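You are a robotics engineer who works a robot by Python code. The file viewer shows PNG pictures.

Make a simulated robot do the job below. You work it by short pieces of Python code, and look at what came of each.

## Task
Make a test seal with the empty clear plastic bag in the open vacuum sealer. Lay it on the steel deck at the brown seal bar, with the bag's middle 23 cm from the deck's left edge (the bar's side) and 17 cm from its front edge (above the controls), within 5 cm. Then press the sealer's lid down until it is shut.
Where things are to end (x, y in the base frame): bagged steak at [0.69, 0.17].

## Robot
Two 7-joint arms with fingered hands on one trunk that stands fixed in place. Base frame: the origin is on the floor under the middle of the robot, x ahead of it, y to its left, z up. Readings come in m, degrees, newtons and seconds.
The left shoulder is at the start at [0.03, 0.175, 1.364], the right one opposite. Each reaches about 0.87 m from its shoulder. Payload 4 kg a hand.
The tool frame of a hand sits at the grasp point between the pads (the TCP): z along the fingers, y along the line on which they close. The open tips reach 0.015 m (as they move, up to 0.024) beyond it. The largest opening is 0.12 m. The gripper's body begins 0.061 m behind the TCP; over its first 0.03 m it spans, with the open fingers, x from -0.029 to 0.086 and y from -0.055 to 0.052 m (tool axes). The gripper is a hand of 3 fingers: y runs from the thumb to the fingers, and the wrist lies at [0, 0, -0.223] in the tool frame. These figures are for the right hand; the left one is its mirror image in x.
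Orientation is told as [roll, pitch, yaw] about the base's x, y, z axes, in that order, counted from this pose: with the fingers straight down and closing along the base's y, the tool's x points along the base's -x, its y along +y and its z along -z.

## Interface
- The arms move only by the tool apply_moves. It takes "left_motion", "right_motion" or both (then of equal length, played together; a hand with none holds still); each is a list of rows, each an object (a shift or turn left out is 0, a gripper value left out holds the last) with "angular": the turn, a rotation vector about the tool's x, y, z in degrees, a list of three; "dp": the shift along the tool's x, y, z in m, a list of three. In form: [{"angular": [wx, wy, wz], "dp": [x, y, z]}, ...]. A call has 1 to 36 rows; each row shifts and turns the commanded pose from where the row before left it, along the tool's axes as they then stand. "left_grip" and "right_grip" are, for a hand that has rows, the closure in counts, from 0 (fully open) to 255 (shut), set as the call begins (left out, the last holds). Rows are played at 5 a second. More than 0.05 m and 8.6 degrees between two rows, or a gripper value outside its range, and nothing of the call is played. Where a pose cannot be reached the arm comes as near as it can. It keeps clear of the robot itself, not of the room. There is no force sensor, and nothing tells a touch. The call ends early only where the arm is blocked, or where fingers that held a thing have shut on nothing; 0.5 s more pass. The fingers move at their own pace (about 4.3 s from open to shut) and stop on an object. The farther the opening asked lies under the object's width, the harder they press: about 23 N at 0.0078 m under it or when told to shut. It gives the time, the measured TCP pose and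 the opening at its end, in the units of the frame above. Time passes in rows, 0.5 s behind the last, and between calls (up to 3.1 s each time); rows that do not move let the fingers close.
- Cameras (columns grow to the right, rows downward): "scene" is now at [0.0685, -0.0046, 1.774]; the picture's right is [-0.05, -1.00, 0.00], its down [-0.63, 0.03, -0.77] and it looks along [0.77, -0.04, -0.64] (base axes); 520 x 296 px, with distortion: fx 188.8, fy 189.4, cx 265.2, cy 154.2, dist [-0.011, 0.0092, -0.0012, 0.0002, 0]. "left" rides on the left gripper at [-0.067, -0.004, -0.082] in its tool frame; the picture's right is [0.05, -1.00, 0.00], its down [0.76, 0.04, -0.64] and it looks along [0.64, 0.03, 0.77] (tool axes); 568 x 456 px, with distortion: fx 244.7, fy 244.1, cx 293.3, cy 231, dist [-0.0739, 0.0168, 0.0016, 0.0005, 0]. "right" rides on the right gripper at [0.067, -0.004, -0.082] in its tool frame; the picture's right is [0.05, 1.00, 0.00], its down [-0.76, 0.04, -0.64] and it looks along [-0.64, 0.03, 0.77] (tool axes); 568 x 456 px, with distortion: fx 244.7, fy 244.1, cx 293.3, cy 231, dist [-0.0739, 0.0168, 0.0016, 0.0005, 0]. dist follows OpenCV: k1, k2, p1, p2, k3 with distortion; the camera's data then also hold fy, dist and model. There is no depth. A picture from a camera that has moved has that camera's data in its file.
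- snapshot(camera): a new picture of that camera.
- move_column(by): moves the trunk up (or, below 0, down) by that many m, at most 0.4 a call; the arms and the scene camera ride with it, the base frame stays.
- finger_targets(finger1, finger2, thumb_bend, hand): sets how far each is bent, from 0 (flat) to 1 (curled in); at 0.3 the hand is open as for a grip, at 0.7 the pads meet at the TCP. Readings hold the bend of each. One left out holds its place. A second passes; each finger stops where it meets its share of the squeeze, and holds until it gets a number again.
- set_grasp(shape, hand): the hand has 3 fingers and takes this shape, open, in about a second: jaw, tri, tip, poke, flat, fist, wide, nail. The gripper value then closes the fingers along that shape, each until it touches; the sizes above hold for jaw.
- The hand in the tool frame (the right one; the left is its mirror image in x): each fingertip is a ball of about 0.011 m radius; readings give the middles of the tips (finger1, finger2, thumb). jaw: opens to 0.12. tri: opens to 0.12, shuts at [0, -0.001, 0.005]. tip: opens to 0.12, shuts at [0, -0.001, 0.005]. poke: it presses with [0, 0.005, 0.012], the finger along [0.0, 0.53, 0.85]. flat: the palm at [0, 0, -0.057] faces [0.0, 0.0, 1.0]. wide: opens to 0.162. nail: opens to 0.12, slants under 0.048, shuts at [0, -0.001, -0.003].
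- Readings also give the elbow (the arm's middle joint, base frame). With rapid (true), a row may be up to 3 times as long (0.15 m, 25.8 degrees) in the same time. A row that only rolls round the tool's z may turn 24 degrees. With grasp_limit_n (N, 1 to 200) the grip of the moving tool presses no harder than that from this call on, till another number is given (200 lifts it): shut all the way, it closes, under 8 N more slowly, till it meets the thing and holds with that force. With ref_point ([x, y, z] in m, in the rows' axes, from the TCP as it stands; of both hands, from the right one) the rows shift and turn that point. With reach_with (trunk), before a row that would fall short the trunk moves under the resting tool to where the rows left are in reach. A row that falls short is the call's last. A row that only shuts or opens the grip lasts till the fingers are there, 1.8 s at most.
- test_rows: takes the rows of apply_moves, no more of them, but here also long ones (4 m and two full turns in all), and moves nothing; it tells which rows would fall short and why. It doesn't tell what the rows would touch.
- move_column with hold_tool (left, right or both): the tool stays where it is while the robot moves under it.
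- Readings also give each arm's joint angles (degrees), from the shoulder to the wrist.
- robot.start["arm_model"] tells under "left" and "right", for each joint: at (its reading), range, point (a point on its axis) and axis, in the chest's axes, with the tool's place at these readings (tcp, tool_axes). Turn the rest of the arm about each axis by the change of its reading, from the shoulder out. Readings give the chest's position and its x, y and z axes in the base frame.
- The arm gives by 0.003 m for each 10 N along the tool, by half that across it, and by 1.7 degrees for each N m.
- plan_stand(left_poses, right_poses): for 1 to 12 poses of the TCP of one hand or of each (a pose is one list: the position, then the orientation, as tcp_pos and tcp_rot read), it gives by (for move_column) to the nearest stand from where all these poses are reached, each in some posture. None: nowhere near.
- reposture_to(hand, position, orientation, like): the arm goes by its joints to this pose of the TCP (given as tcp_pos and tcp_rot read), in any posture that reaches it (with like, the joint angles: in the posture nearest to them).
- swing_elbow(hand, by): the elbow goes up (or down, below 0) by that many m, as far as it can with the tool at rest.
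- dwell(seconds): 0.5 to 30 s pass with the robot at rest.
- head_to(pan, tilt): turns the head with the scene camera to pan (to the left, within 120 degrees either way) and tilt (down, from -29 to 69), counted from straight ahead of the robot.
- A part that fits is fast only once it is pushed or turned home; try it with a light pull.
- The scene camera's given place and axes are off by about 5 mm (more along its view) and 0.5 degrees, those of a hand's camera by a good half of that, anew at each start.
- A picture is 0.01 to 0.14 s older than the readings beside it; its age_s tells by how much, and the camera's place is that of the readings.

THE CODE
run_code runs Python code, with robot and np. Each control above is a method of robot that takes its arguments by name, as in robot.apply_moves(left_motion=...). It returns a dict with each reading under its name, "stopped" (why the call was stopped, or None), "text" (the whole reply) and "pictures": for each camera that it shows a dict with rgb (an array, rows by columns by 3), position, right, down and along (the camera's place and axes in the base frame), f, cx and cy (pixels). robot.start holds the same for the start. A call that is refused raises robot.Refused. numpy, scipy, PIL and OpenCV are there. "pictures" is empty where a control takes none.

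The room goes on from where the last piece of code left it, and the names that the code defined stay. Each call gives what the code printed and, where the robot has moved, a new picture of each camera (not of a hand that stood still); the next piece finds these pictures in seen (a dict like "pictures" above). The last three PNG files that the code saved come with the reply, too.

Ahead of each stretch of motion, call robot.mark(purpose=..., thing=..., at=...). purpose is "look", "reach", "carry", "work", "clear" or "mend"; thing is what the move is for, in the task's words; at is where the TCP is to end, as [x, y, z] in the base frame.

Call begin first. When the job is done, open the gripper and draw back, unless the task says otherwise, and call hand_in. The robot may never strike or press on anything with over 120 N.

Request:
begin()

```text
The code runs in /workdir/runs/start0.
clock: 0.0
left_tcp_pos: [0.3496, 0.1482, 1.6085]
left_tcp_rot: [0.0, 0.0, 0.1]
left_finger_gap: 0.1199
left_shape: jaw
left_bend: [0.3, 0.3, 0.3]
left_fingertips: [[-0.0154, 0.0716, 0.0055], [0.0149, 0.0713, 0.0047], [-0.0006, -0.0719, 0.0027]]
left_joint angles: [-25.0, 7.2, 6.2, 70.0, -19.3, 112.4, 115.4]
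left_elbow: [0.0962, 0.2518, 1.6819]
right_tcp_pos: [0.3856, -0.2256, 1.6091]
right_tcp_rot: [0.0, 0.0, -0.1]
right_finger_gap: 0.1199
right_shape: jaw
right_bend: [0.3, 0.3, 0.3]
right_fingertips: [[0.0154, 0.0695, 0.0053], [-0.015, 0.0705, 0.0053], [-0.0006, -0.0717, 0.0036]]
right_joint angles: [-14.1, 10.4, 4.5, 60.1, -21.8, 114.5, -79.7]
right_elbow: [0.1231, -0.2605, 1.6752]
trunk travel left (down, up): [-0.426, 0.114]
chest position: [-0.0012, 0.0004, 1.3639]
chest axes: [[1.0, 0.0, -0.0003], [0.0, 1.0, 0.0], [0.0003, 0.0, 1.0]]
head pan, tilt: [-3.0, 39.4]
at 0 s; pictures: scene, right, left
```

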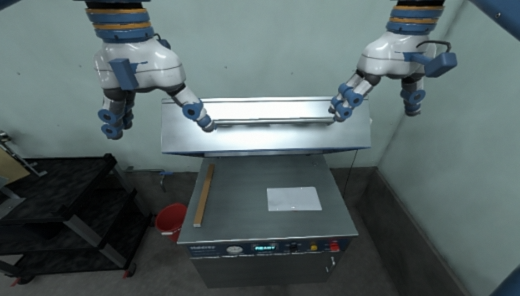

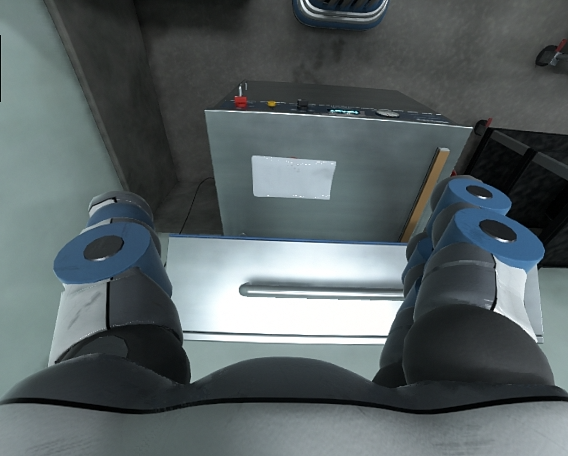

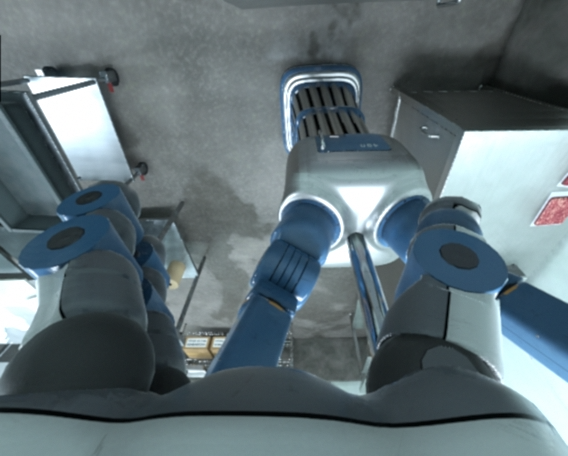

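```python
import cv2, json
from PIL import Image
S=robot.start
print(S.keys())
for k,p in S['pictures'].items():
    print(k,{a:b for a,b in p.items() if a!='rgb'})
print(S['arm_model'])
def up(p,name,s=3,box=None):
    im=p['rgb'] if isinstance(p,dict) else p
    im=np.asarray(im).astype(np.uint8)
    if box: im=im[box[1]:box[3],box[0]:box[2]]
    Image.fromarray(cv2.resize(im,None,fx=s,fy=s,interpolation=cv2.INTER_CUBIC)).save(name)
up(S['pictures']['scene'],'a.png',5,(140,80,400,296))
up(S['pictures']['right'],'b.png',3,(140,50,568,380))
```

```text
dict_keys(['stopped', 'text', 'clock', 'left_tcp_pos', 'left_tcp_rot', 'left_finger_gap', 'left_shape', 'left_bend', 'left_fingertips', 'left_joint angles', 'left_elbow', 'right_tcp_pos', 'right_tcp_rot', 'right_finger_gap', 'right_shape', 'right_bend', 'right_fingertips', 'right_joint angles', 'right_elbow', 'trunk travel left (down, up)', 'chest position', 'chest axes', 'head pan, tilt', 'pictures', 'arm_model'])
scene {'position': array([ 0.0685, -0.0046,  1.774 ]), 'right': array([-0.0521, -0.9986,  0.    ]), 'down': array([-0.6341,  0.0331, -0.7725]), 'along': array([ 0.7715, -0.0402, -0.635 ]), 'f': 188.8, 'cx': 265.2, 'cy': 154.2, 'fy': 189.4, 'dist': array([-0.011 ,  0.0092, -0.0012,  0.0002,  0.    ]), 'model': 'radial', 'age_s': 0.03}
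right {'position': array([ 0.318 , -0.2311,  1.6917]), 'right': array([-5.460e-02,  9.985e-01,  9.000e-04]), 'down': array([0.7643, 0.0412, 0.6436]), 'along': array([ 0.6426,  0.0358, -0.7654]), 'f': 244.7, 'cx': 293.3, 'cy': 231.0, 'fy': 244.1, 'dist': array([-0.0739,  0.0168,  0.0016,  0.0005,  0.    ]), 'model': 'radial', 'age_s': 0.041}
left {'position': array([0.4155, 0.1435, 1.6909]), 'right': array([-5.490e-02, -9.985e-01,  4.000e-04]), 'down': array([-0.7636,  0.0422,  0.6443]), 'along': array([-0.6434,  0.035 , -0.7647]), 'f': 244.7, 'cx': 293.3, 'cy': 231.0, 'fy': 244.1, 'dist': array([-0.0739,  0.0168,  0.0016,  0.0005,  0.    ]), 'model': 'radial', 'age_s': 0.038}
{'left': {'at': [-25.03, 7.24, 6.23, 70.01, -19.33, 112.37, 115.38], 'range': [[-129.0, 129.0], [-84.0, 118.0], [-147.0, 147.0], [2.0, 147.0], [-164.0, 164.0], [-115.0, 115.0], [-172.0, 172.0]], 'point': [[0.0297, 0.1201, -0.1501], [0.0296, 0.175, 0.0002], [0.041, 0.204, 0.0951], [0.098, 0.2526, 0.3186], [0.1736, 0.2299, 0.3874], [0.3481, 0.1471, 0.4669], [0.3482, 0.1471, 0.3969]], 'axis': [[-0.0003, 0.3429, 0.9394], [0.4232, 0.8512, -0.3106], [-0.1139, -0.2901, -0.9502], [0.5182, 0.7987, -0.3059], [-0.8355, 0.3963, -0.3806], [0.4285, 0.9035, 0.0002], [-0.0002, -0.0001, 1.0]], 'slides': [False, False, False, False, False, False, False], 'tcp': [0.3482, 0.1471, 0.2443], 'tool_axes': [[-1.0, -0.0001, -0.0002], [-0.0001, 1.0, 0.0001], [0.0002, 0.0001, -1.0]]}, 'right': {'at': [-14.11, 10.36, 4.47, 60.15, -21.82, 114.52, -79.72], 'range': [[-129.0, 129.0], [-84.0, 118.0], [-147.0, 147.0], [2.0, 147.0], [-164.0, 164.0], [-115.0, 115.0], [-172.0, 172.0]], 'point': [[0.0297, -0.1201, -0.1501], [0.0296, -0.175, 0.0002], [0.047, -0.2046, 0.094], [0.1211, -0.2607, 0.3106], [0.1979, -0.2604, 0.3818], [0.3849,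 -0.2265, 0.4685], [0.3849, -0.2265, 0.3985]], 'axis': [[0.0003, 0.3429, -0.9394], [-0.2439, 0.911, 0.3325], [0.1742, -0.2961, 0.9392], [-0.3175, 0.8859, 0.3382], [0.8952, 0.1623, 0.4152], [-0.1784, 0.984, 0.0001], [0.0002, 0.0002, -1.0]], 'slides': [False, False, False, False, False, False, False], 'tcp': [0.3849, -0.2265, 0.2459], 'tool_axes': [[-1.0, 0.0, -0.0002], [0.0, 1.0, 0.0002], [0.0002, 0.0002, -1.0]]}}
at 0 s; pictures: a.png, b.png
```

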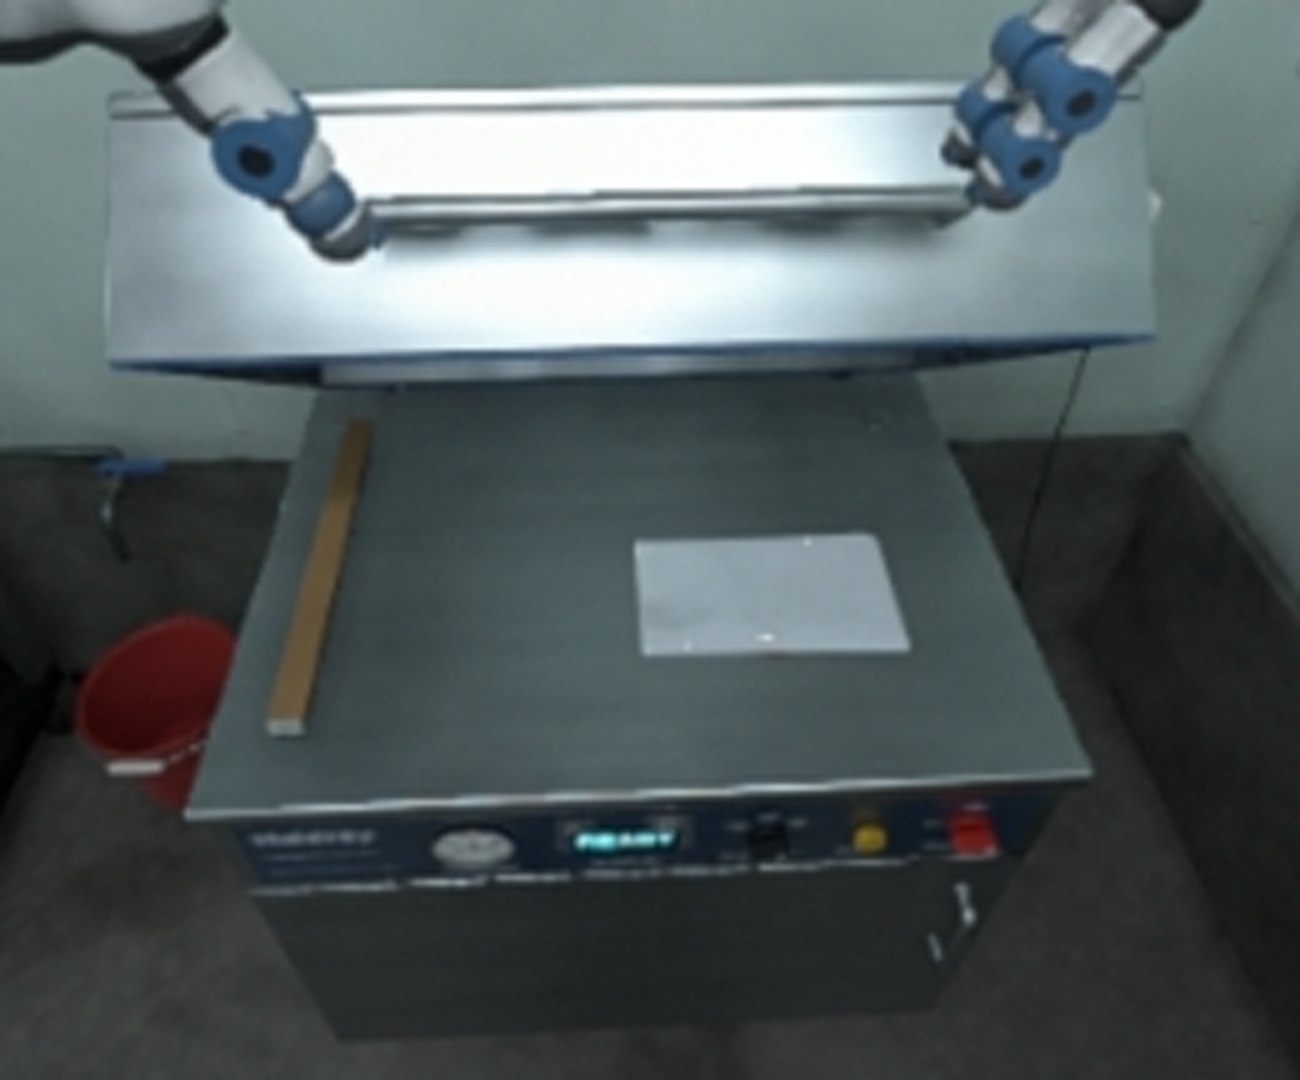

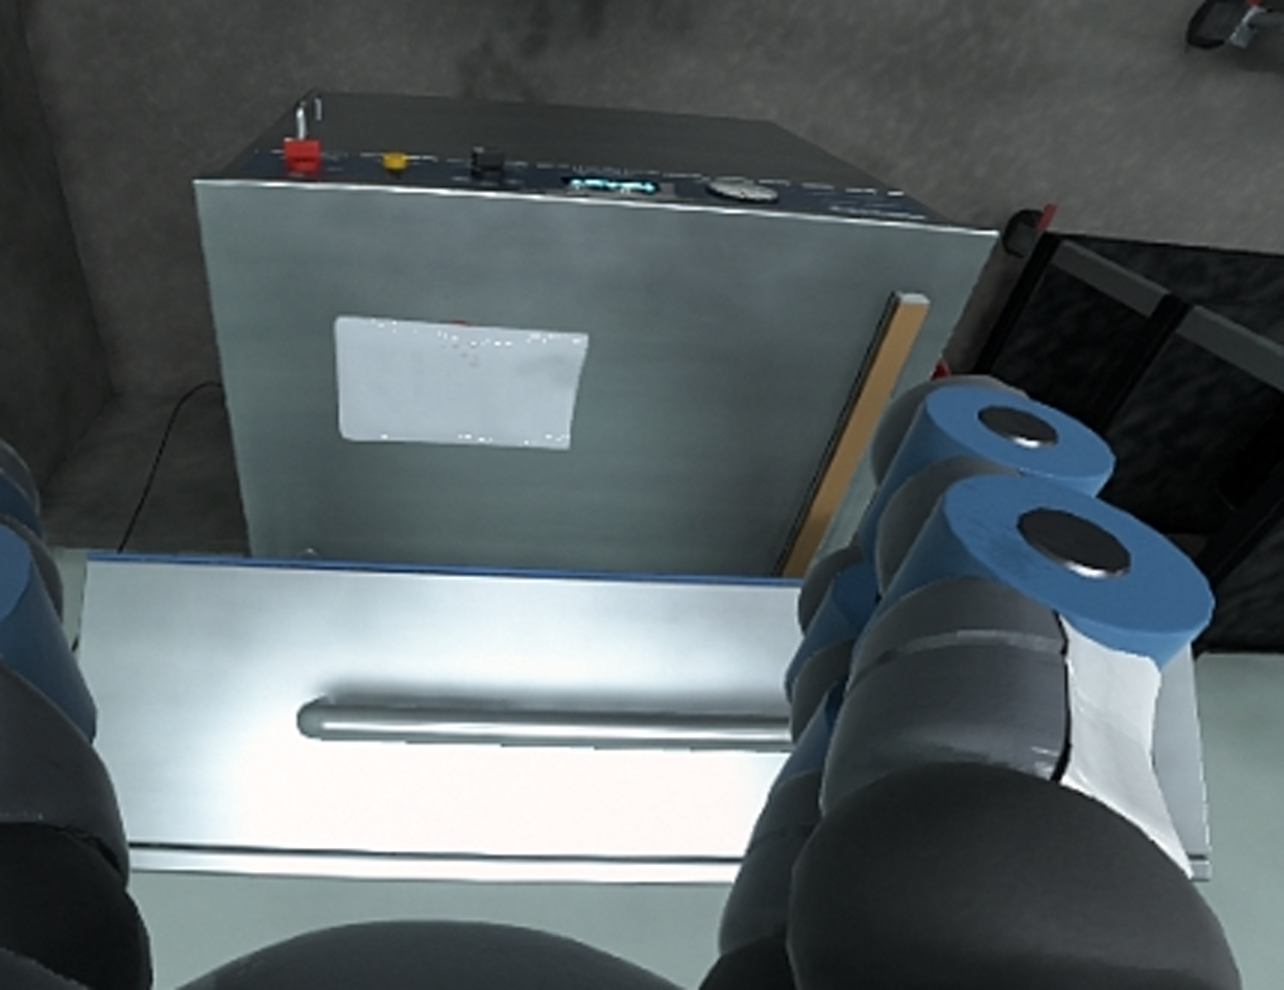

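```python
def K(p): return np.array([[p['f'],0,p['cx']],[0,p['fy'],p['cy']],[0,0,1.]])
def Rm(p): return np.array([p['right'],p['down'],p['along']]).T
def ray(p,u,v):
    n=cv2.undistortPoints(np.array([[[u,v]]],float),K(p),np.array(p['dist'],float))[0,0]
    d=Rm(p)@np.array([n[0],n[1],1.]); return np.array(p['position'],float),d/np.linalg.norm(d)
def proj(p,X):
    X=np.atleast_2d(np.array(X,float)); c=(X-np.array(p['position']))@Rm(p)
    return cv2.projectPoints(c,np.zeros(3),np.zeros(3),K(p),np.array(p['dist'],float))[0][:,0]
def tri(*rs):
    A=np.zeros((3,3));b=np.zeros(3)
    for o,d in rs:
        M=np.eye(3)-np.outer(d,d);A+=M;b+=M@o
    X=np.linalg.solve(A,b)
    return X,[float(np.linalg.norm(np.cross(X-o,d))) for o,d in rs]
def onz(r,z):
    o,d=r; return o+d*(z-o[2])/d[2]
def cr(box,s,X,Y): return box[0]+(X+.5)/s-.5, box[1]+(Y+.5)/s-.5
np.set_printoptions(precision=4,suppress=True)
P0=S['pictures']
pts={'deckFR':((1091,772),(195,181)),'deckFL':((188,815),(997,233)),'bagFL':((643,655),(588,334)),'bagFR':((909,650),(336,317)),'bagBL':((635,541),(569,449)),'bagBR':((876,534),(341,439)),
'lidlowR':((1152,335),(88,560)),'barFtopL':((269,720),(929,302)),'barFtopR':((303,720),(900,301)),'lidtopL':((110,98),(1210,878)),'lidtopL2':((110,118),(1207,857)),'yellow':((869,838),(395,159)),'cabFR':((932,1008),(311,90)),'cabFL':((341,1040),(768,120))}
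for k,(a,b) in pts.items():
    X,e=tri(ray(P0['scene'],*cr((140,80),5,*a)),ray(P0['right'],*cr((140,50),3,*b)))
    print(k,X,np.round(e,4))
up(P0['right'],'a.png',10,(235,140,355,215))
up(P0['scene'],'b.png',12,(250,175,340,225))
up(P0['left'],'c.png',2)
```

```text
deckFR [ 0.5307 -0.5082  0.8405] [0.0015 0.0015]
deckFL [0.5304 0.4061 0.8411] [0.0045 0.0045]
bagFL [ 0.6815 -0.0553  0.8575] [0.0029 0.0029]
bagFR [ 0.6802 -0.3596  0.8464] [0.0023 0.0023]
bagBL [ 0.8439 -0.0553  0.8613] [0.0027 0.0027]
bagBR [ 0.8462 -0.3611  0.8556] [0.0008 0.0008]
lidlowR [ 0.6962 -0.4941  1.2792] [0.0011 0.0011]
barFtopL [0.6047 0.334  0.8819] [0.0054 0.0054]
barFtopR [0.608  0.3021 0.8751] [0.0045 0.0045]
lidtopL [0.8274 0.3808 1.4545] [0.0029 0.0029]
lidtopL2 [0.8189 0.3822 1.4414] [0.0025 0.0025]
yellow [ 0.5263 -0.2964  0.7238] [0.0038 0.0038]
cabFR [ 0.542  -0.5023  0.0937] [0.0029 0.0029]
cabFL [0.5489 0.4041 0.0666] [0.0104 0.0104]
at 0 s; pictures: a.png, b.png, c.png
```

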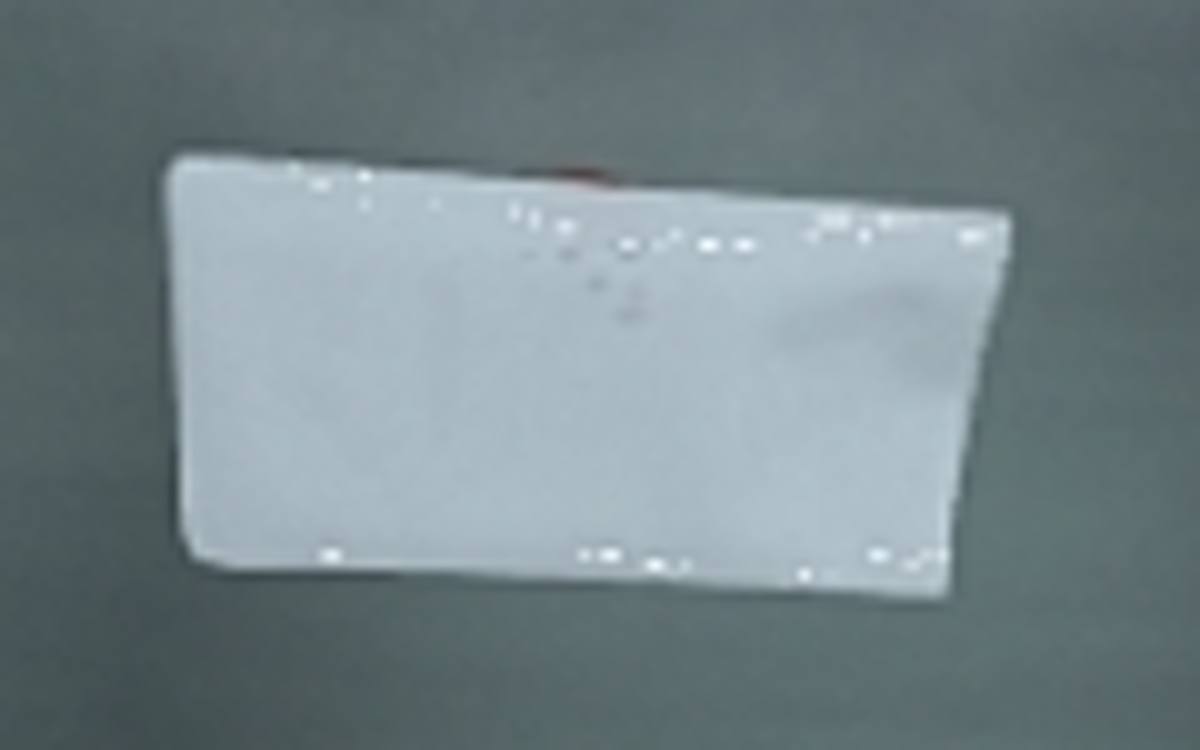

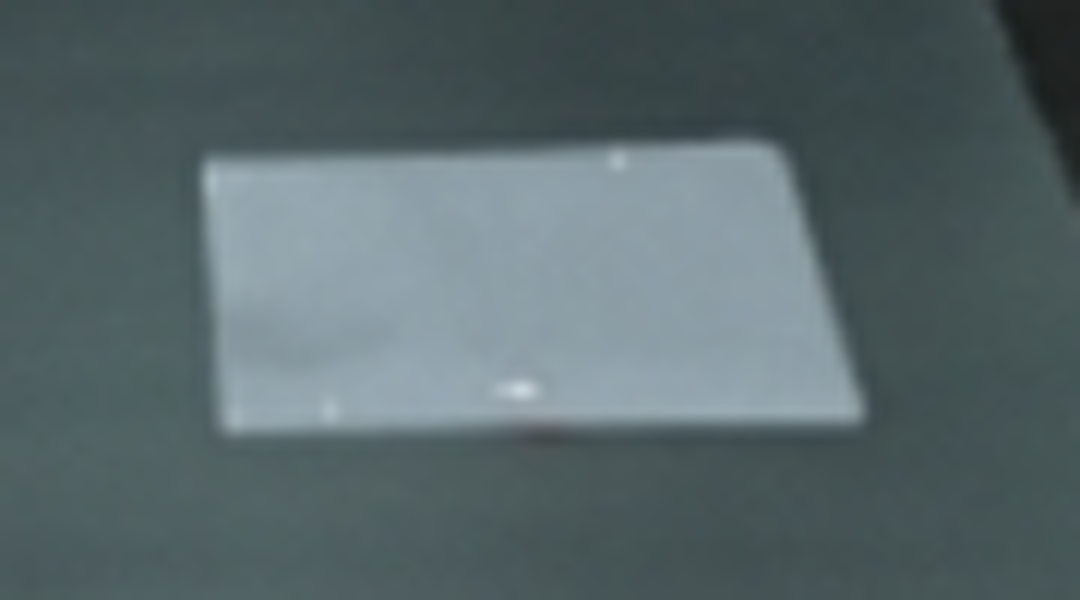

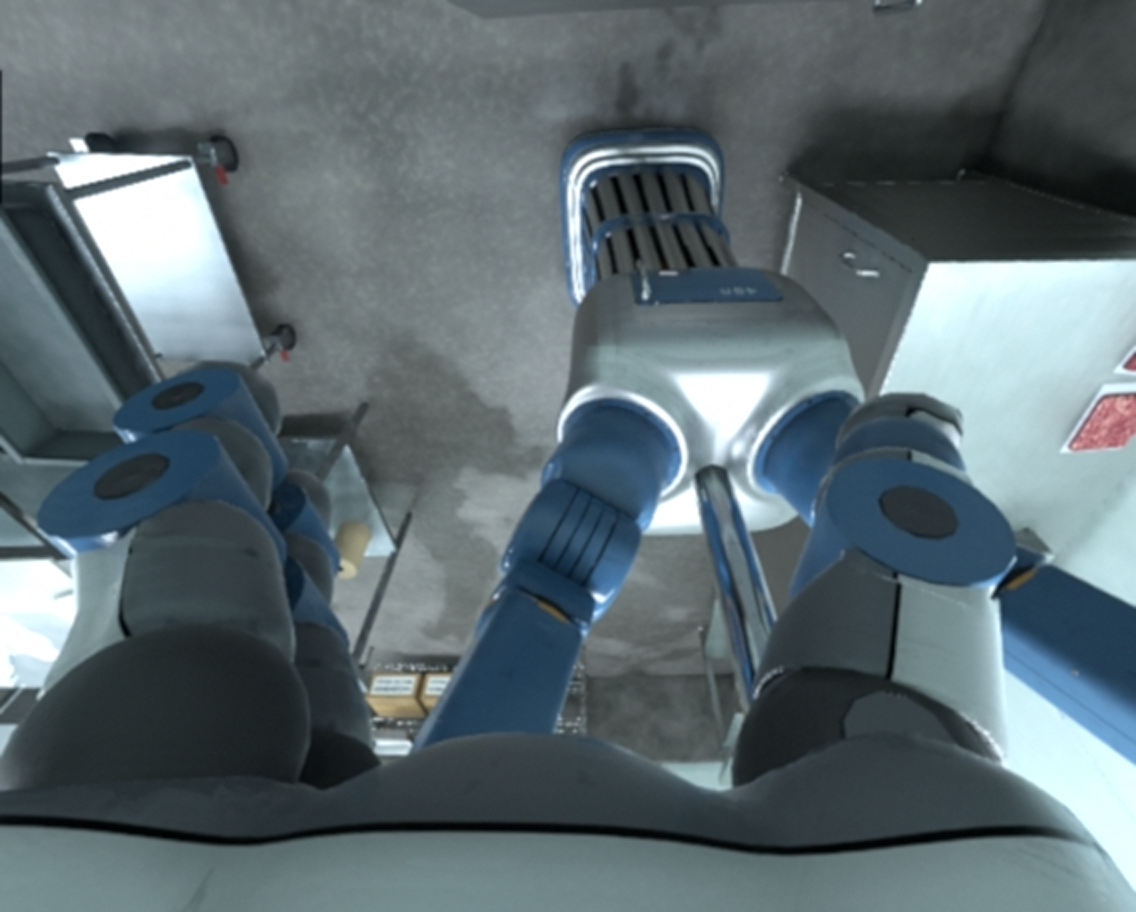

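```python
from scipy.spatial.transform import Rotation as Ro, Slerp
def ony(r,y):
    o,d=r; return o+d*(y-o[1])/d[1]
def line_y(*rs):
    # line along y seen by rays -> x,z
    A=[];b=[]
    for o,d in rs:
        n=np.array([d[2],-d[0]]);n/=np.linalg.norm(n);A.append(n);b.append(n@o[[0,2]])
    return np.linalg.lstsq(np.array(A),np.array(b),rcond=None)[0]
sc=lambda X,Y: ray(P0['scene'],*cr((140,80),5,X,Y)); rr=lambda X,Y: ray(P0['right'],*cr((140,50),3,X,Y))
print('handle',line_y(sc(800,202),rr(500,725)))
print('lid low',line_y(sc(800,343),rr(500,574)))
print('lid top',line_y(sc(800,104),rr(500,853)))
print('deck back',onz(sc(318,392),0.845),onz(sc(918,375),0.845))
print('bar back',onz(sc(362,422),0.877))
for a in [(643,655),(909,650),(635,541),(876,534)]: print(onz(sc(*a),0.855))
for a in [(588,334),(336,317),(569,449),(341,439)]: print(onz(rr(*a),0.855))
print(robot.plan_stand(right_poses=[[0.76,-0.21,0.88,0,-35,15],[0.69,0.17,0.88,0,-35,15]])['text'])
print(robot.plan_stand(right_poses=[[0.76,-0.21,0.88,0,-35,0],[0.69,0.17,0.88,0,-35,0]])['text'])
```

```text
handle [0.674  1.4317]
lid low [0.6688 1.3053]
lid top [0.7321 1.4813]
deck back [1.1763 0.4078 0.845 ] [ 1.1687 -0.5111  0.845 ]
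bar back [1.0694 0.3186 0.877 ]
[ 0.6859 -0.0537  0.855 ]
[ 0.6764 -0.3548  0.855 ]
[ 0.8522 -0.0543  0.855 ]
[ 0.8475 -0.3609  0.855 ]
[ 0.68   -0.0568  0.855 ]
[ 0.6748 -0.3598  0.855 ]
[ 0.8452 -0.0558  0.855 ]
[ 0.8459 -0.3617  0.855 ]
by: None
by: None
at 0 s; pictures: scene
```

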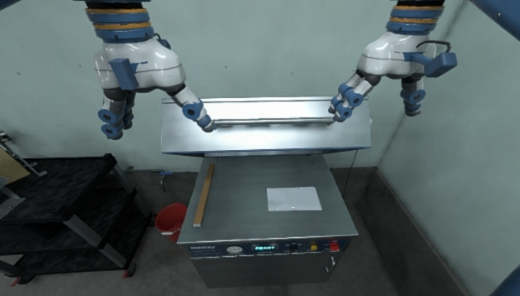

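```python
for pos in ([0.76,-0.21,0.88],[0.72,-0.21,0.88],[0.69,0.17,0.88],[0.66,0.13,0.88],[0.69,0.01,0.86],[0.76,-0.37,0.86]):
    for rot in ([0,-25,0],[0,-35,0],[0,-35,15],[0,-45,15],[0,-55,15],[0,45,195],[0,55,195]):
        r=robot.plan_stand(right_poses=[pos+rot])
        print(pos,rot,r['text'].replace('\n',' | '))
```

```text
[0.76, -0.21, 0.88] [0, -25, 0] by: None
[0.76, -0.21, 0.88] [0, -35, 0] by: -0.3
[0.76, -0.21, 0.88] [0, -35, 15] by: -0.3
[0.76, -0.21, 0.88] [0, -45, 15] by: -0.3
[0.76, -0.21, 0.88] [0, -55, 15] by: -0.3
[0.76, -0.21, 0.88] [0, 45, 195] by: -0.3
[0.76, -0.21, 0.88] [0, 55, 195] by: -0.3
[0.72, -0.21, 0.88] [0, -25, 0] by: -0.3
[0.72, -0.21, 0.88] [0, -35, 0] by: -0.3
[0.72, -0.21, 0.88] [0, -35, 15] by: -0.3
[0.72, -0.21, 0.88] [0, -45, 15] by: -0.3
[0.72, -0.21, 0.88] [0, -55, 15] by: -0.3
[0.72, -0.21, 0.88] [0, 45, 195] by: -0.3
[0.72, -0.21, 0.88] [0, 55, 195] by: -0.3
[0.69, 0.17, 0.88] [0, -25, 0] by: None
[0.69, 0.17, 0.88] [0, -35, 0] by: None
[0.69, 0.17, 0.88] [0, -35, 15] by: None
[0.69, 0.17, 0.88] [0, -45, 15] by: -0.3
[0.69, 0.17, 0.88] [0, -55, 15] by: -0.3
[0.69, 0.17, 0.88] [0, 45, 195] by: -0.3
[0.69, 0.17, 0.88] [0, 55, 195] by: -0.3
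[0.66, 0.13, 0.88] [0, -25, 0] by: None
[0.66, 0.13, 0.88] [0, -35, 0] by: -0.3
[0.66, 0.13, 0.88] [0, -35, 15] by: -0.3
[0.66, 0.13, 0.88] [0, -45, 15] by: -0.3
[0.66, 0.13, 0.88] [0, -55, 15] by: -0.3
[0.66, 0.13, 0.88] [0, 45, 195] by: -0.3
[0.66, 0.13, 0.88] [0, 55, 195] by: -0.3
[0.69, 0.01, 0.86] [0, -25, 0] by: -0.3
[0.69, 0.01, 0.86] [0, -35, 0] by: -0.3
[0.69, 0.01, 0.86] [0, -35, 15] by: -0.3
[0.69, 0.01, 0.86] [0, -45, 15] by: -0.3
[0.69, 0.01, 0.86] [0, -55, 15] by: -0.3
[0.69, 0.01, 0.86] [0, 45, 195] by: -0.3
[0.69, 0.01, 0.86] [0, 55, 195] by: -0.3
[0.76, -0.37, 0.86] [0, -25, 0] by: None
[0.76, -0.37, 0.86] [0, -35, 0] by: None
[0.76, -0.37, 0.86] [0, -35, 15] by: None
[0.76, -0.37, 0.86] [0, -45, 15] by: None
[0.76, -0.37, 0.86] [0, -55, 15] by: -0.3
[0.76, -0.37, 0.86] [0, 45, 195] by: None
[0.76, -0.37, 0.86] [0, 55, 195] by: -0.3
at 0 s; pictures: scene
```

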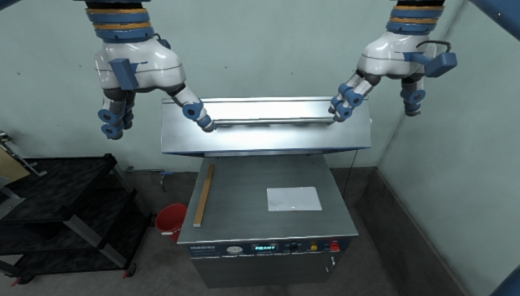

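```python
print('side cabinet', onz(ray(P0['left'],464,131),0.9), onz(ray(P0['left'],396,89),0.05))
robot.mark(purpose="reach",thing="empty clear plastic bag",at=[0.386,-0.226,1.309])
r=robot.move_column(by=-0.3); print(r['text']); last=r
P1={c:robot.snapshot(camera=c)['pictures'][c] for c in ('scene','right')}
up(P1['scene'],'a.png',4,(100,0,440,296)); up(P1['right'],'b.png',3,(100,80,568,400))
```

```text
side cabinet [ 0.146  -0.3973  0.9   ] [ 0.1239 -0.4614  0.05  ]
clock: 4.2
left_tcp_pos: [0.3479, 0.1478, 1.3083]
left_tcp_rot: [0.0, 0.0, 0.1]
left_finger_gap: 0.1199
left_shape: jaw
left_bend: [0.3, 0.3, 0.3]
left_fingertips: [[-0.0154, 0.0716, 0.0055], [0.0149, 0.0713, 0.0047], [-0.0006, -0.0719, 0.0027]]
left_joint angles: [-25.0, 7.3, 6.2, 70.0, -19.3, 112.4, 115.3]
left_elbow: [0.0988, 0.2531, 1.3837]
right_tcp_pos: [0.3855, -0.2263, 1.3104]
right_tcp_rot: [0.0, 0.0, -0.1]
right_finger_gap: 0.1199
right_shape: jaw
right_bend: [0.3, 0.3, 0.3]
right_fingertips: [[0.0154, 0.0695, 0.0053], [-0.015, 0.0705, 0.0053], [-0.0006, -0.0717, 0.0036]]
right_joint angles: [-14.0, 10.3, 4.6, 60.3, -21.8, 114.4, -79.7]
right_elbow: [0.1194, -0.2605, 1.3762]
trunk travel left (down, up): [-0.126, 0.414]
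chest position: [-0.0003, -0.0007, 1.0657]
chest axes: [[1.0, 0.0, 0.0], [0.0, 1.0, 0.0], [0.0, 0.0, 1.0]]
head pan, tilt: [-3.0, 39.4]
at 4 s; pictures: scene, right, left, a.png, b.png
```

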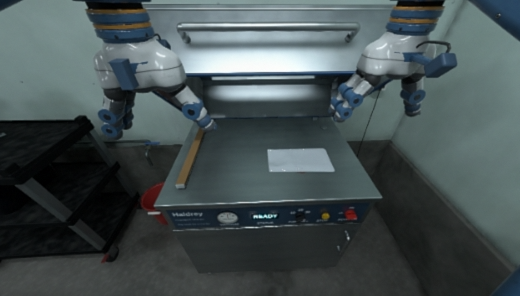

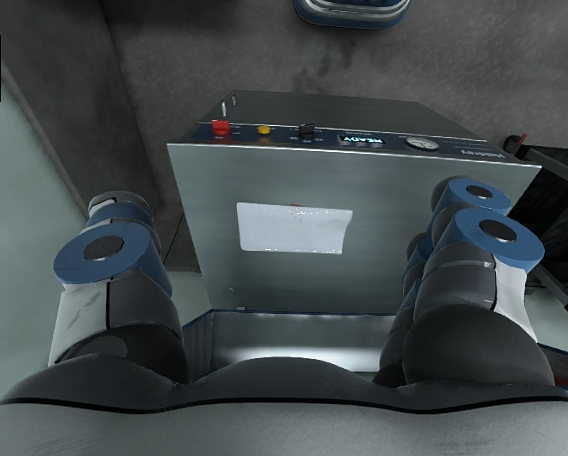

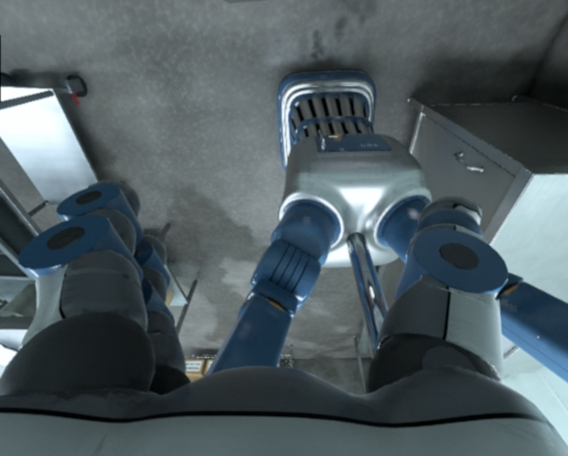

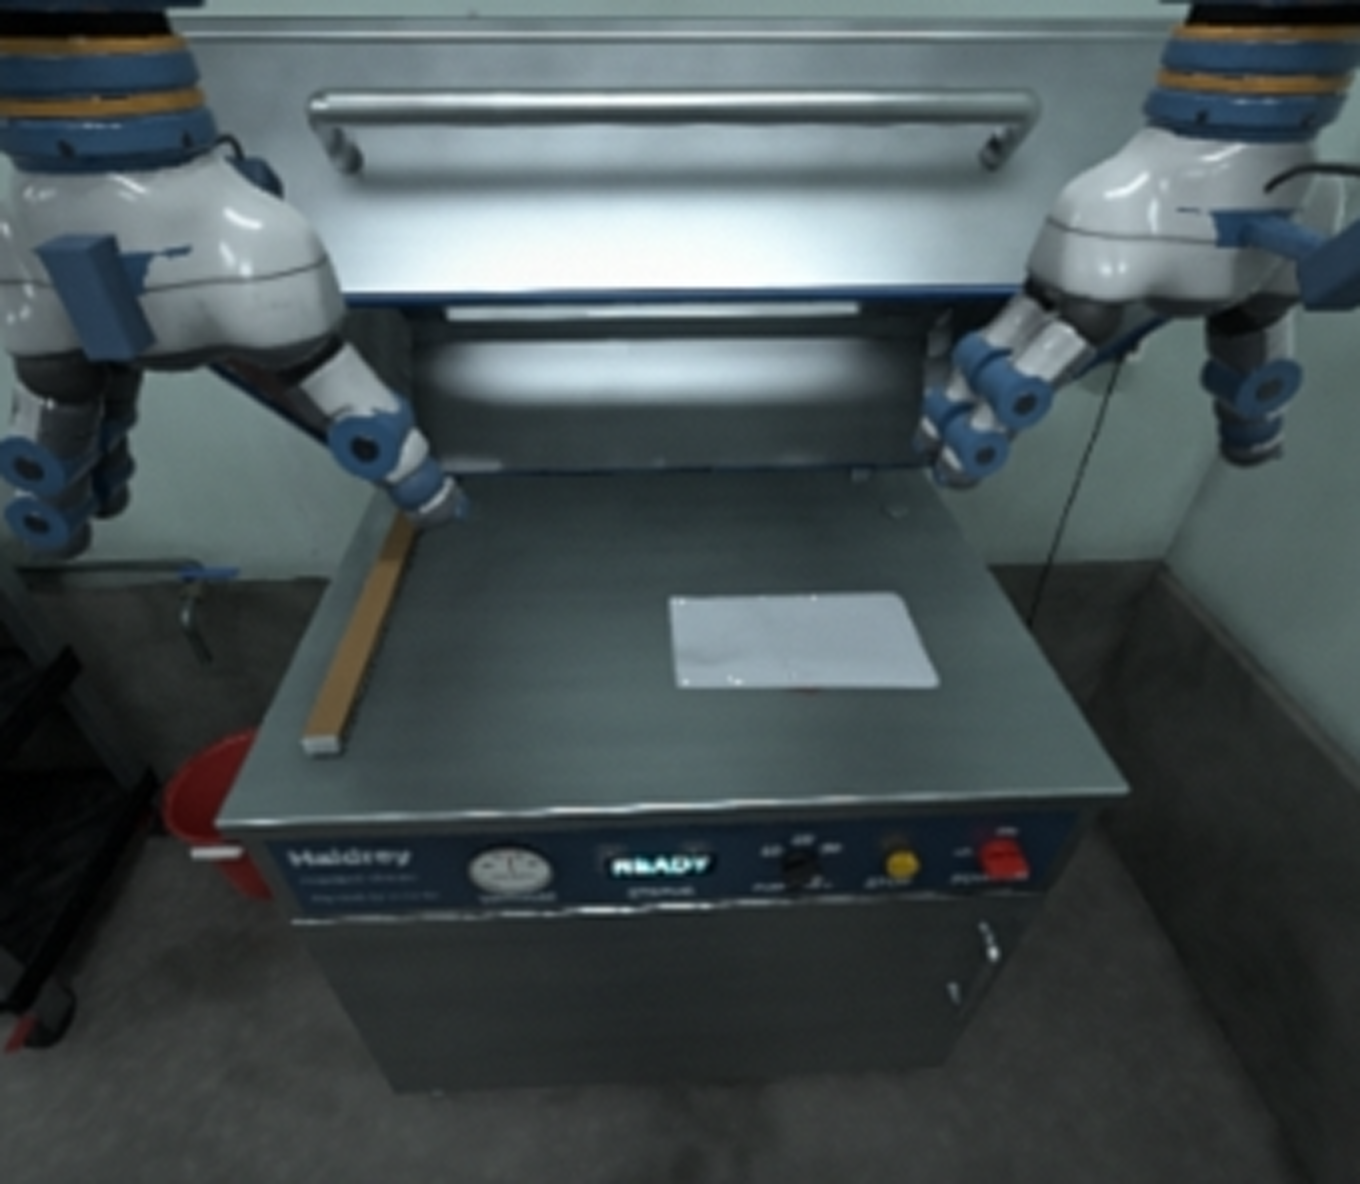

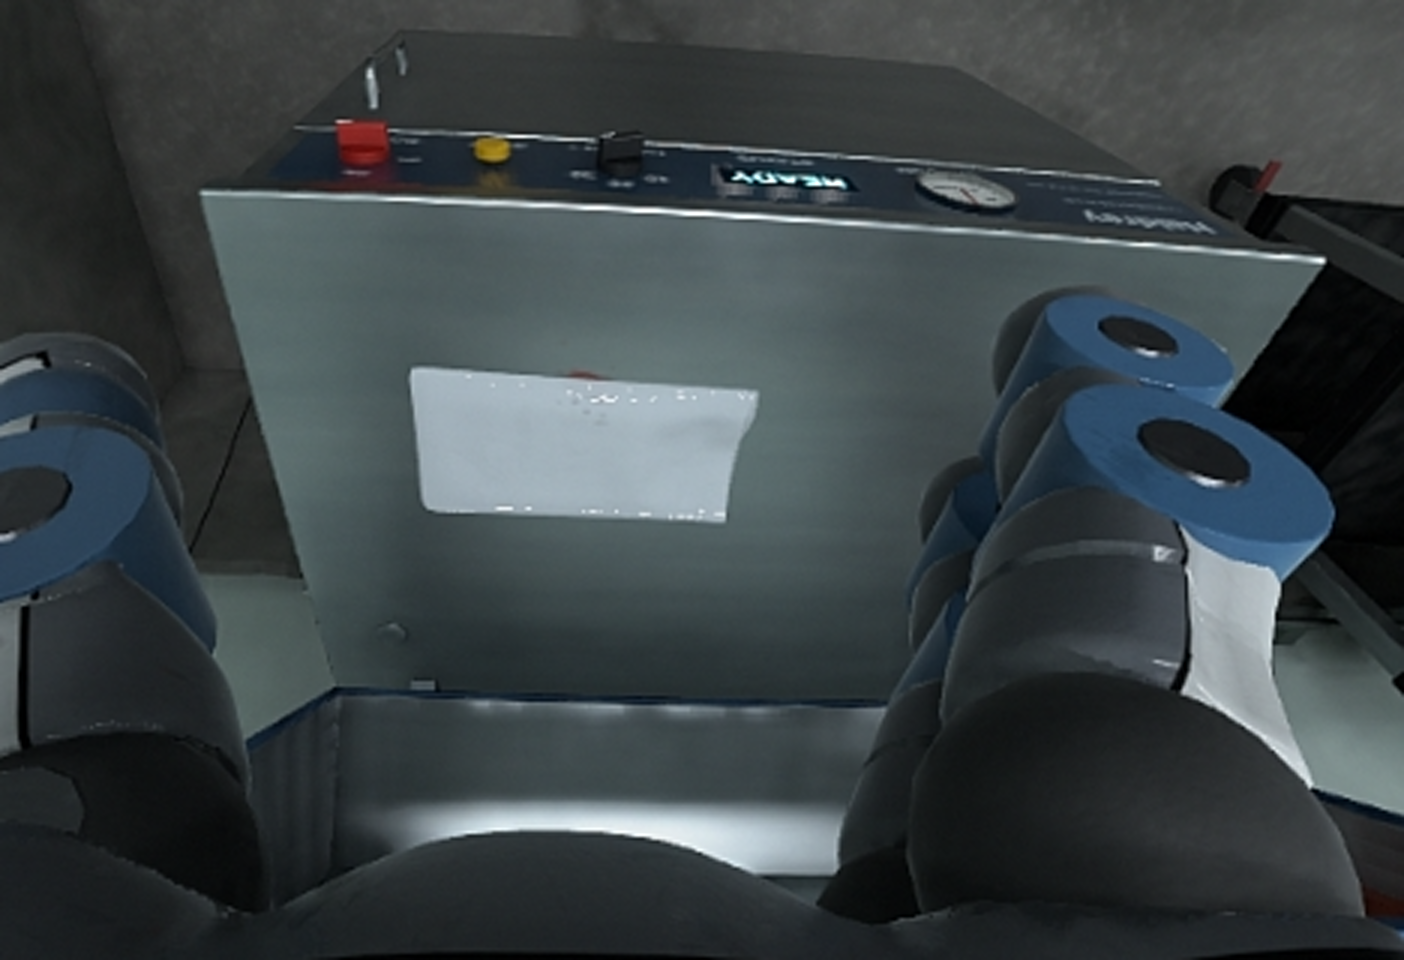

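```python
sc1=lambda X,Y: ray(P1['scene'],*cr((100,0),4,X,Y)); rr1=lambda X,Y: ray(P1['right'],*cr((100,80),3,X,Y))
pts1={'deckFR':((1129,790),(201,191)),'deckFL':((218,824),(1326,260)),'bagFL':((678,687),(759,391)),'bagFR':((939,686),(410,367)),'bagBL':((668,597),(725,522)),'bagBR':((900,592),(423,511)),'yellow':((901,863),(492,149))}
for k,(a,b) in pts1.items():
    a0,b0=pts[k]
    print(k,tri(sc(*a0),rr(*b0),sc1(*a),rr1(*b))[0],'scene only',tri(sc(*a0),sc1(*a))[0],'right only',tri(rr(*b0),rr1(*b))[0])
print('handle',line_y(sc(800,202),rr(500,725),sc1(800,107)))
print('lid low',line_y(sc(800,343),rr(500,574),sc1(800,286)))
print('lid top',line_y(sc(800,104),rr(500,853),sc1(800,38)))
print('hinge-ish',onz(rr1(336,689),0.85),onz(rr1(423,685),0.855),onz(sc1(700,472),0.85))
RB=np.diag([-1.,1,-1])
def RR(rpy): return Ro.from_euler('xyz',rpy,degrees=True).as_matrix()@RB
def RPY(R): return Ro.from_matrix(R@RB).as_euler('xyz',degrees=True)
cmd={h:(np.array(last[h+'_tcp_pos']),RR(last[h+'_tcp_rot'])) for h in ('left','right')}
def rows_from(start,poses):
    p,R=start;out=[]
    for q,Q in poses:
        out.append({'dp':[float(x) for x in R.T@(q-p)],'angular':[float(x) for x in Ro.from_matrix(R.T@Q).as_rotvec(degrees=True)]}); p,R=q,Q
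    return out
def ease(n):
    w=np.minimum(1,np.minimum(np.arange(1,n+1),np.arange(n,0,-1))/3.); return np.cumsum(w)/w.sum()
def path(start,q,Q,n,via=None):
    p,R=start;q=np.array(q,float);sl=Slerp([0,1],Ro.from_matrix([R,Q]));out=[]
    for t in np.clip(ease(n),0,1):
        x=p+(q-p)*t if via is None else (1-t)**2*p+2*t*(1-t)*np.array(via)+t*t*q
        out.append((x,sl(t).as_matrix()))
    return out
def show(r,h):
    print('stopped',r['stopped'],'clock',r['clock'])
    for k in ('tcp_pos','tcp_rot','finger_gap','bend','fingertips','joint angles','elbow'): print(' ',k,r[h+'_'+k])
    print('  chest',r['chest position'],'cmd',cmd[h][0],RPY(cmd[h][1]),'err',np.array(r[h+'_tcp_pos'])-cmd[h][0])
def go(h,poses,**kw):
    global last
    r=robot.apply_moves(**{h+'_motion':rows_from(cmd[h],poses)},**kw); cmd[h]=poses[-1]; last=r; show(r,h)
    if r['stopped']: print(r['text'])
    return r
def test(h,poses): print(robot.test_rows(**{h+'_motion':rows_from(cmd[h],poses)})['text'])
A=path(cmd['right'],[0.60,-0.225,0.96],RR([0,-30,8]),13,via=[0.45,-0.225,1.07])
B=path(A[-1],[0.75,-0.23,0.89],RR([0,-37,10]),6)
C=path(B[-1],[0.68,0.15,0.89],RR([0,-37,10]),12)
print(max(np.linalg.norm(x['dp']) for x in rows_from(cmd['right'],A)))
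test('right',A+B+C)
```

```text
deckFR [ 0.5279 -0.5062  0.8485] scene only [ 0.521  -0.4981  0.8591] right only [ 0.5269 -0.5052  0.8529]
deckFL [0.5275 0.4021 0.8513] scene only [0.5244 0.4006 0.8613] right only [0.5205 0.3828 0.8666]
bagFL [ 0.6759 -0.0555  0.8703] scene only [ 0.6679 -0.0528  0.8818] right only [ 0.6656 -0.062   0.8867]
bagFR [ 0.6747 -0.3571  0.8588] scene only [ 0.6653 -0.3498  0.8708] right only [ 0.6703 -0.3574  0.8661]
bagBL [ 0.8378 -0.0551  0.8719] scene only [ 0.826  -0.052   0.8858] right only [ 0.8299 -0.0596  0.8788]
bagBR [ 0.8354 -0.3571  0.8724] scene only [ 0.822  -0.3495  0.8849] right only [ 0.8319 -0.3576  0.8773]
yellow [ 0.5247 -0.2949  0.734 ] scene only [ 0.5148 -0.2852  0.7557] right only [ 0.516  -0.2951  0.7617]
handle [0.6991 1.4152]
lid low [0.6708 1.3034]
lid top [0.7977 1.45  ]
hinge-ish [ 1.2043 -0.5115  0.85  ] [ 1.1775 -0.3909  0.855 ] [ 1.2147 -0.1286  0.85  ]
0.04277958983520227
every row is in reach
right fingertips at the last pose, as now bent (base frame): [[0.658, 0.217, 0.876], [0.682, 0.222, 0.895], [0.694, 0.08, 0.887]]
at 4 s; pictures: scene
```

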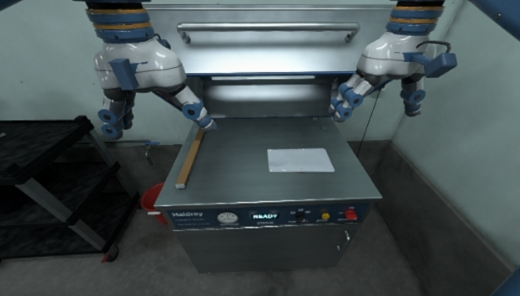

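```python
A=path(cmd['right'],[0.60,-0.225,0.97],RR([0,-30,8]),13,via=[0.45,-0.225,1.07])
robot.mark(purpose="reach",thing="empty clear plastic bag",at=[0.75,-0.225,0.91])
r=go('right',A)
P2={c:robot.snapshot(camera=c)['pictures'][c] for c in ('scene','right')}
up(P2['right'],'a.png',3,(80,60,520,340))
```

```text
stopped None clock 7.3
  tcp_pos [0.5996, -0.2236, 0.9681]
  tcp_rot [-0.1, -30.2, 8.1]
  finger_gap 0.1199
  bend [0.3, 0.3, 0.3]
  fingertips [[0.0154, 0.0695, 0.0053], [-0.015, 0.0705, 0.0053], [-0.0006, -0.0717, 0.0036]]
  joint angles [1.7, 29.4, -2.4, 98.3, -27.2, 23.3, -84.6]
  elbow [0.2255, -0.2755, 1.3174]
  chest [-0.0001, -0.0009, 1.0656] cmd [ 0.6   -0.225  0.97 ] [  0. -30.   8.] err [-0.0004  0.0014 -0.0019]
at 7 s; pictures: scene, right, a.png
```

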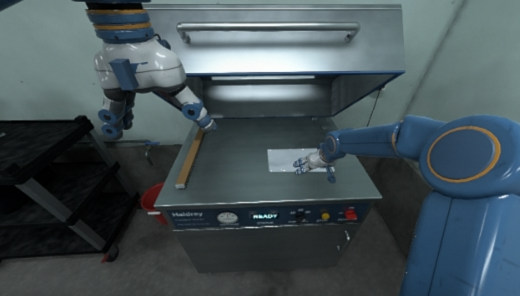

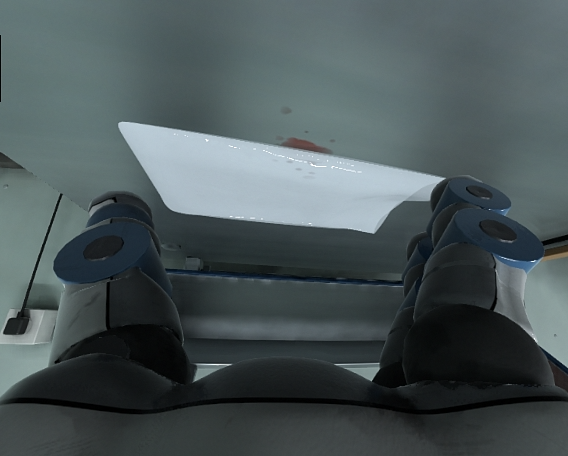

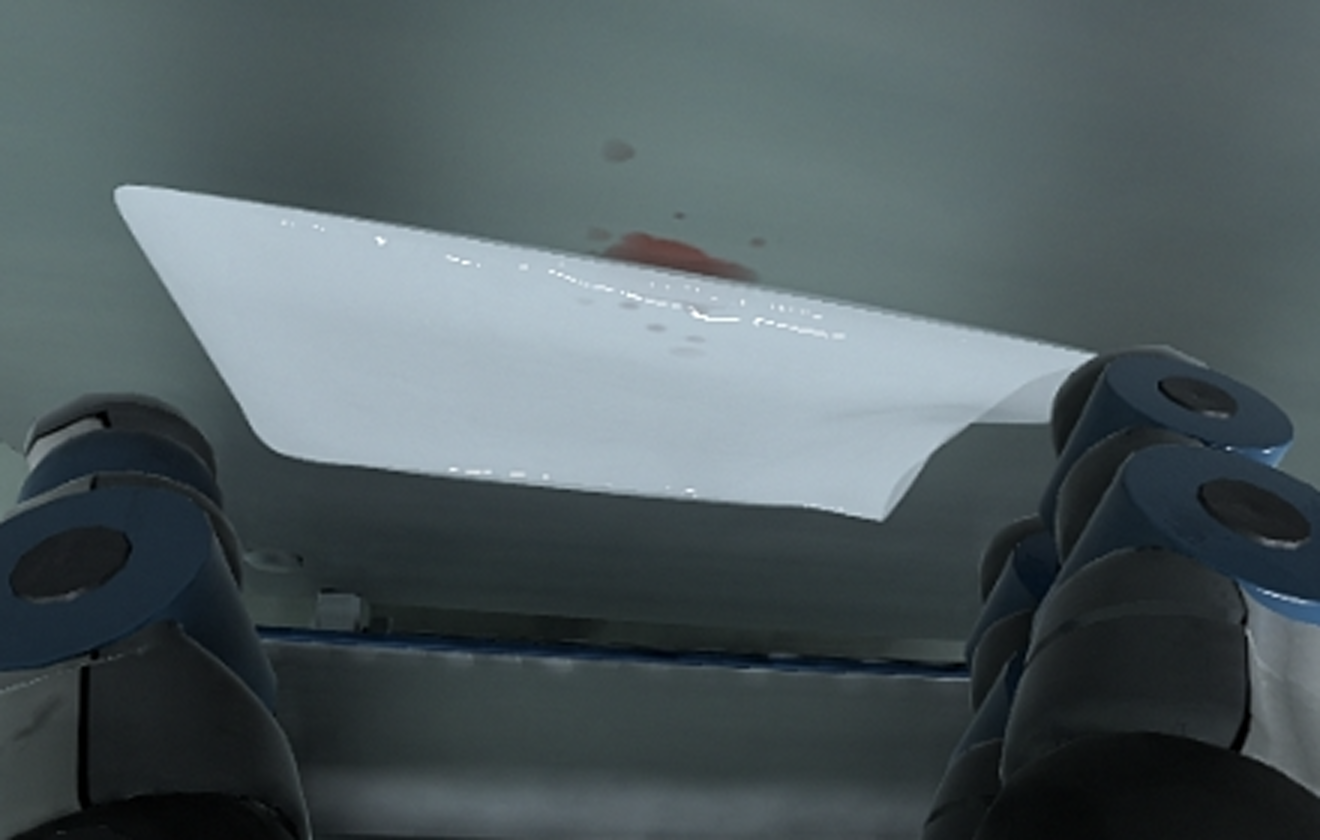

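```python
im=P2['right']['rgb'][90:290,100:470][::-1,::-1].astype(float)
Image.fromarray(cv2.resize(np.clip((im-70)*1.9,0,255).astype(np.uint8),None,fx=4,fy=4,interpolation=cv2.INTER_CUBIC)).save('a.png')
rr2=lambda X,Y: ray(P2['right'],*cr((80,60),3,X,Y))
for k,c in {'bagFR':(113,184),'bagBL':(884,521),'bagBR':(270,455)}.items():
    print(k,tri(rr(*pts[k][1]),rr1(*pts1[k][1]),rr2(*c)), tri(rr1(*pts1[k][1]),rr2(*c)))
print('port',tri(rr1(392,631),rr2(274,558)))
print('hinge',tri(rr1(423,685),rr2(338,608)))
print('stain',tri(rr1(580,372),rr2(645,235)))
im=P1['right']['rgb'][190:265,225:365].astype(float)
Image.fromarray(cv2.resize(np.clip((im-70)*1.9,0,255).astype(np.uint8),None,fx=10,fy=10,interpolation=cv2.INTER_CUBIC)).save('b.png')
up(P2['scene'],'c.png',5,(160,0,420,220))
```

```text
bagFR (array([ 0.6715, -0.358 ,  0.8635]), [0.0006498964278536629, 0.0009886215443734292, 0.00037391070642979604]) (array([ 0.6716, -0.3577,  0.8636]), [0.0006717954379044405, 0.0006717954379045694])
bagBL (array([ 0.8297, -0.0588,  0.8781]), [0.002091982495326023, 0.000501720452944365, 0.0018853337425189674]) (array([ 0.8298, -0.0575,  0.8777]), [0.0008796725185352251, 0.0008796725185352131])
bagBR (array([ 0.8368, -0.3593,  0.8707]), [0.0006877952941130709, 0.0015456935127948297, 0.001005340917390907]) (array([ 0.8395, -0.36  ,  0.8692]), [0.0010798783630601117, 0.0010798783630601475])
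port (array([ 1.047 , -0.4151,  0.8652]), [0.0006226836206112754, 0.0006226836206114246])
hinge (array([ 1.1355, -0.384 ,  0.8811]), [0.0009540494868660279, 0.0009540494868660804])
stain (array([ 0.68  , -0.2116,  0.8488]), [0.000907385546089859, 0.0009073855460899459])
at 7 s; pictures: a.png, b.png, c.png
```

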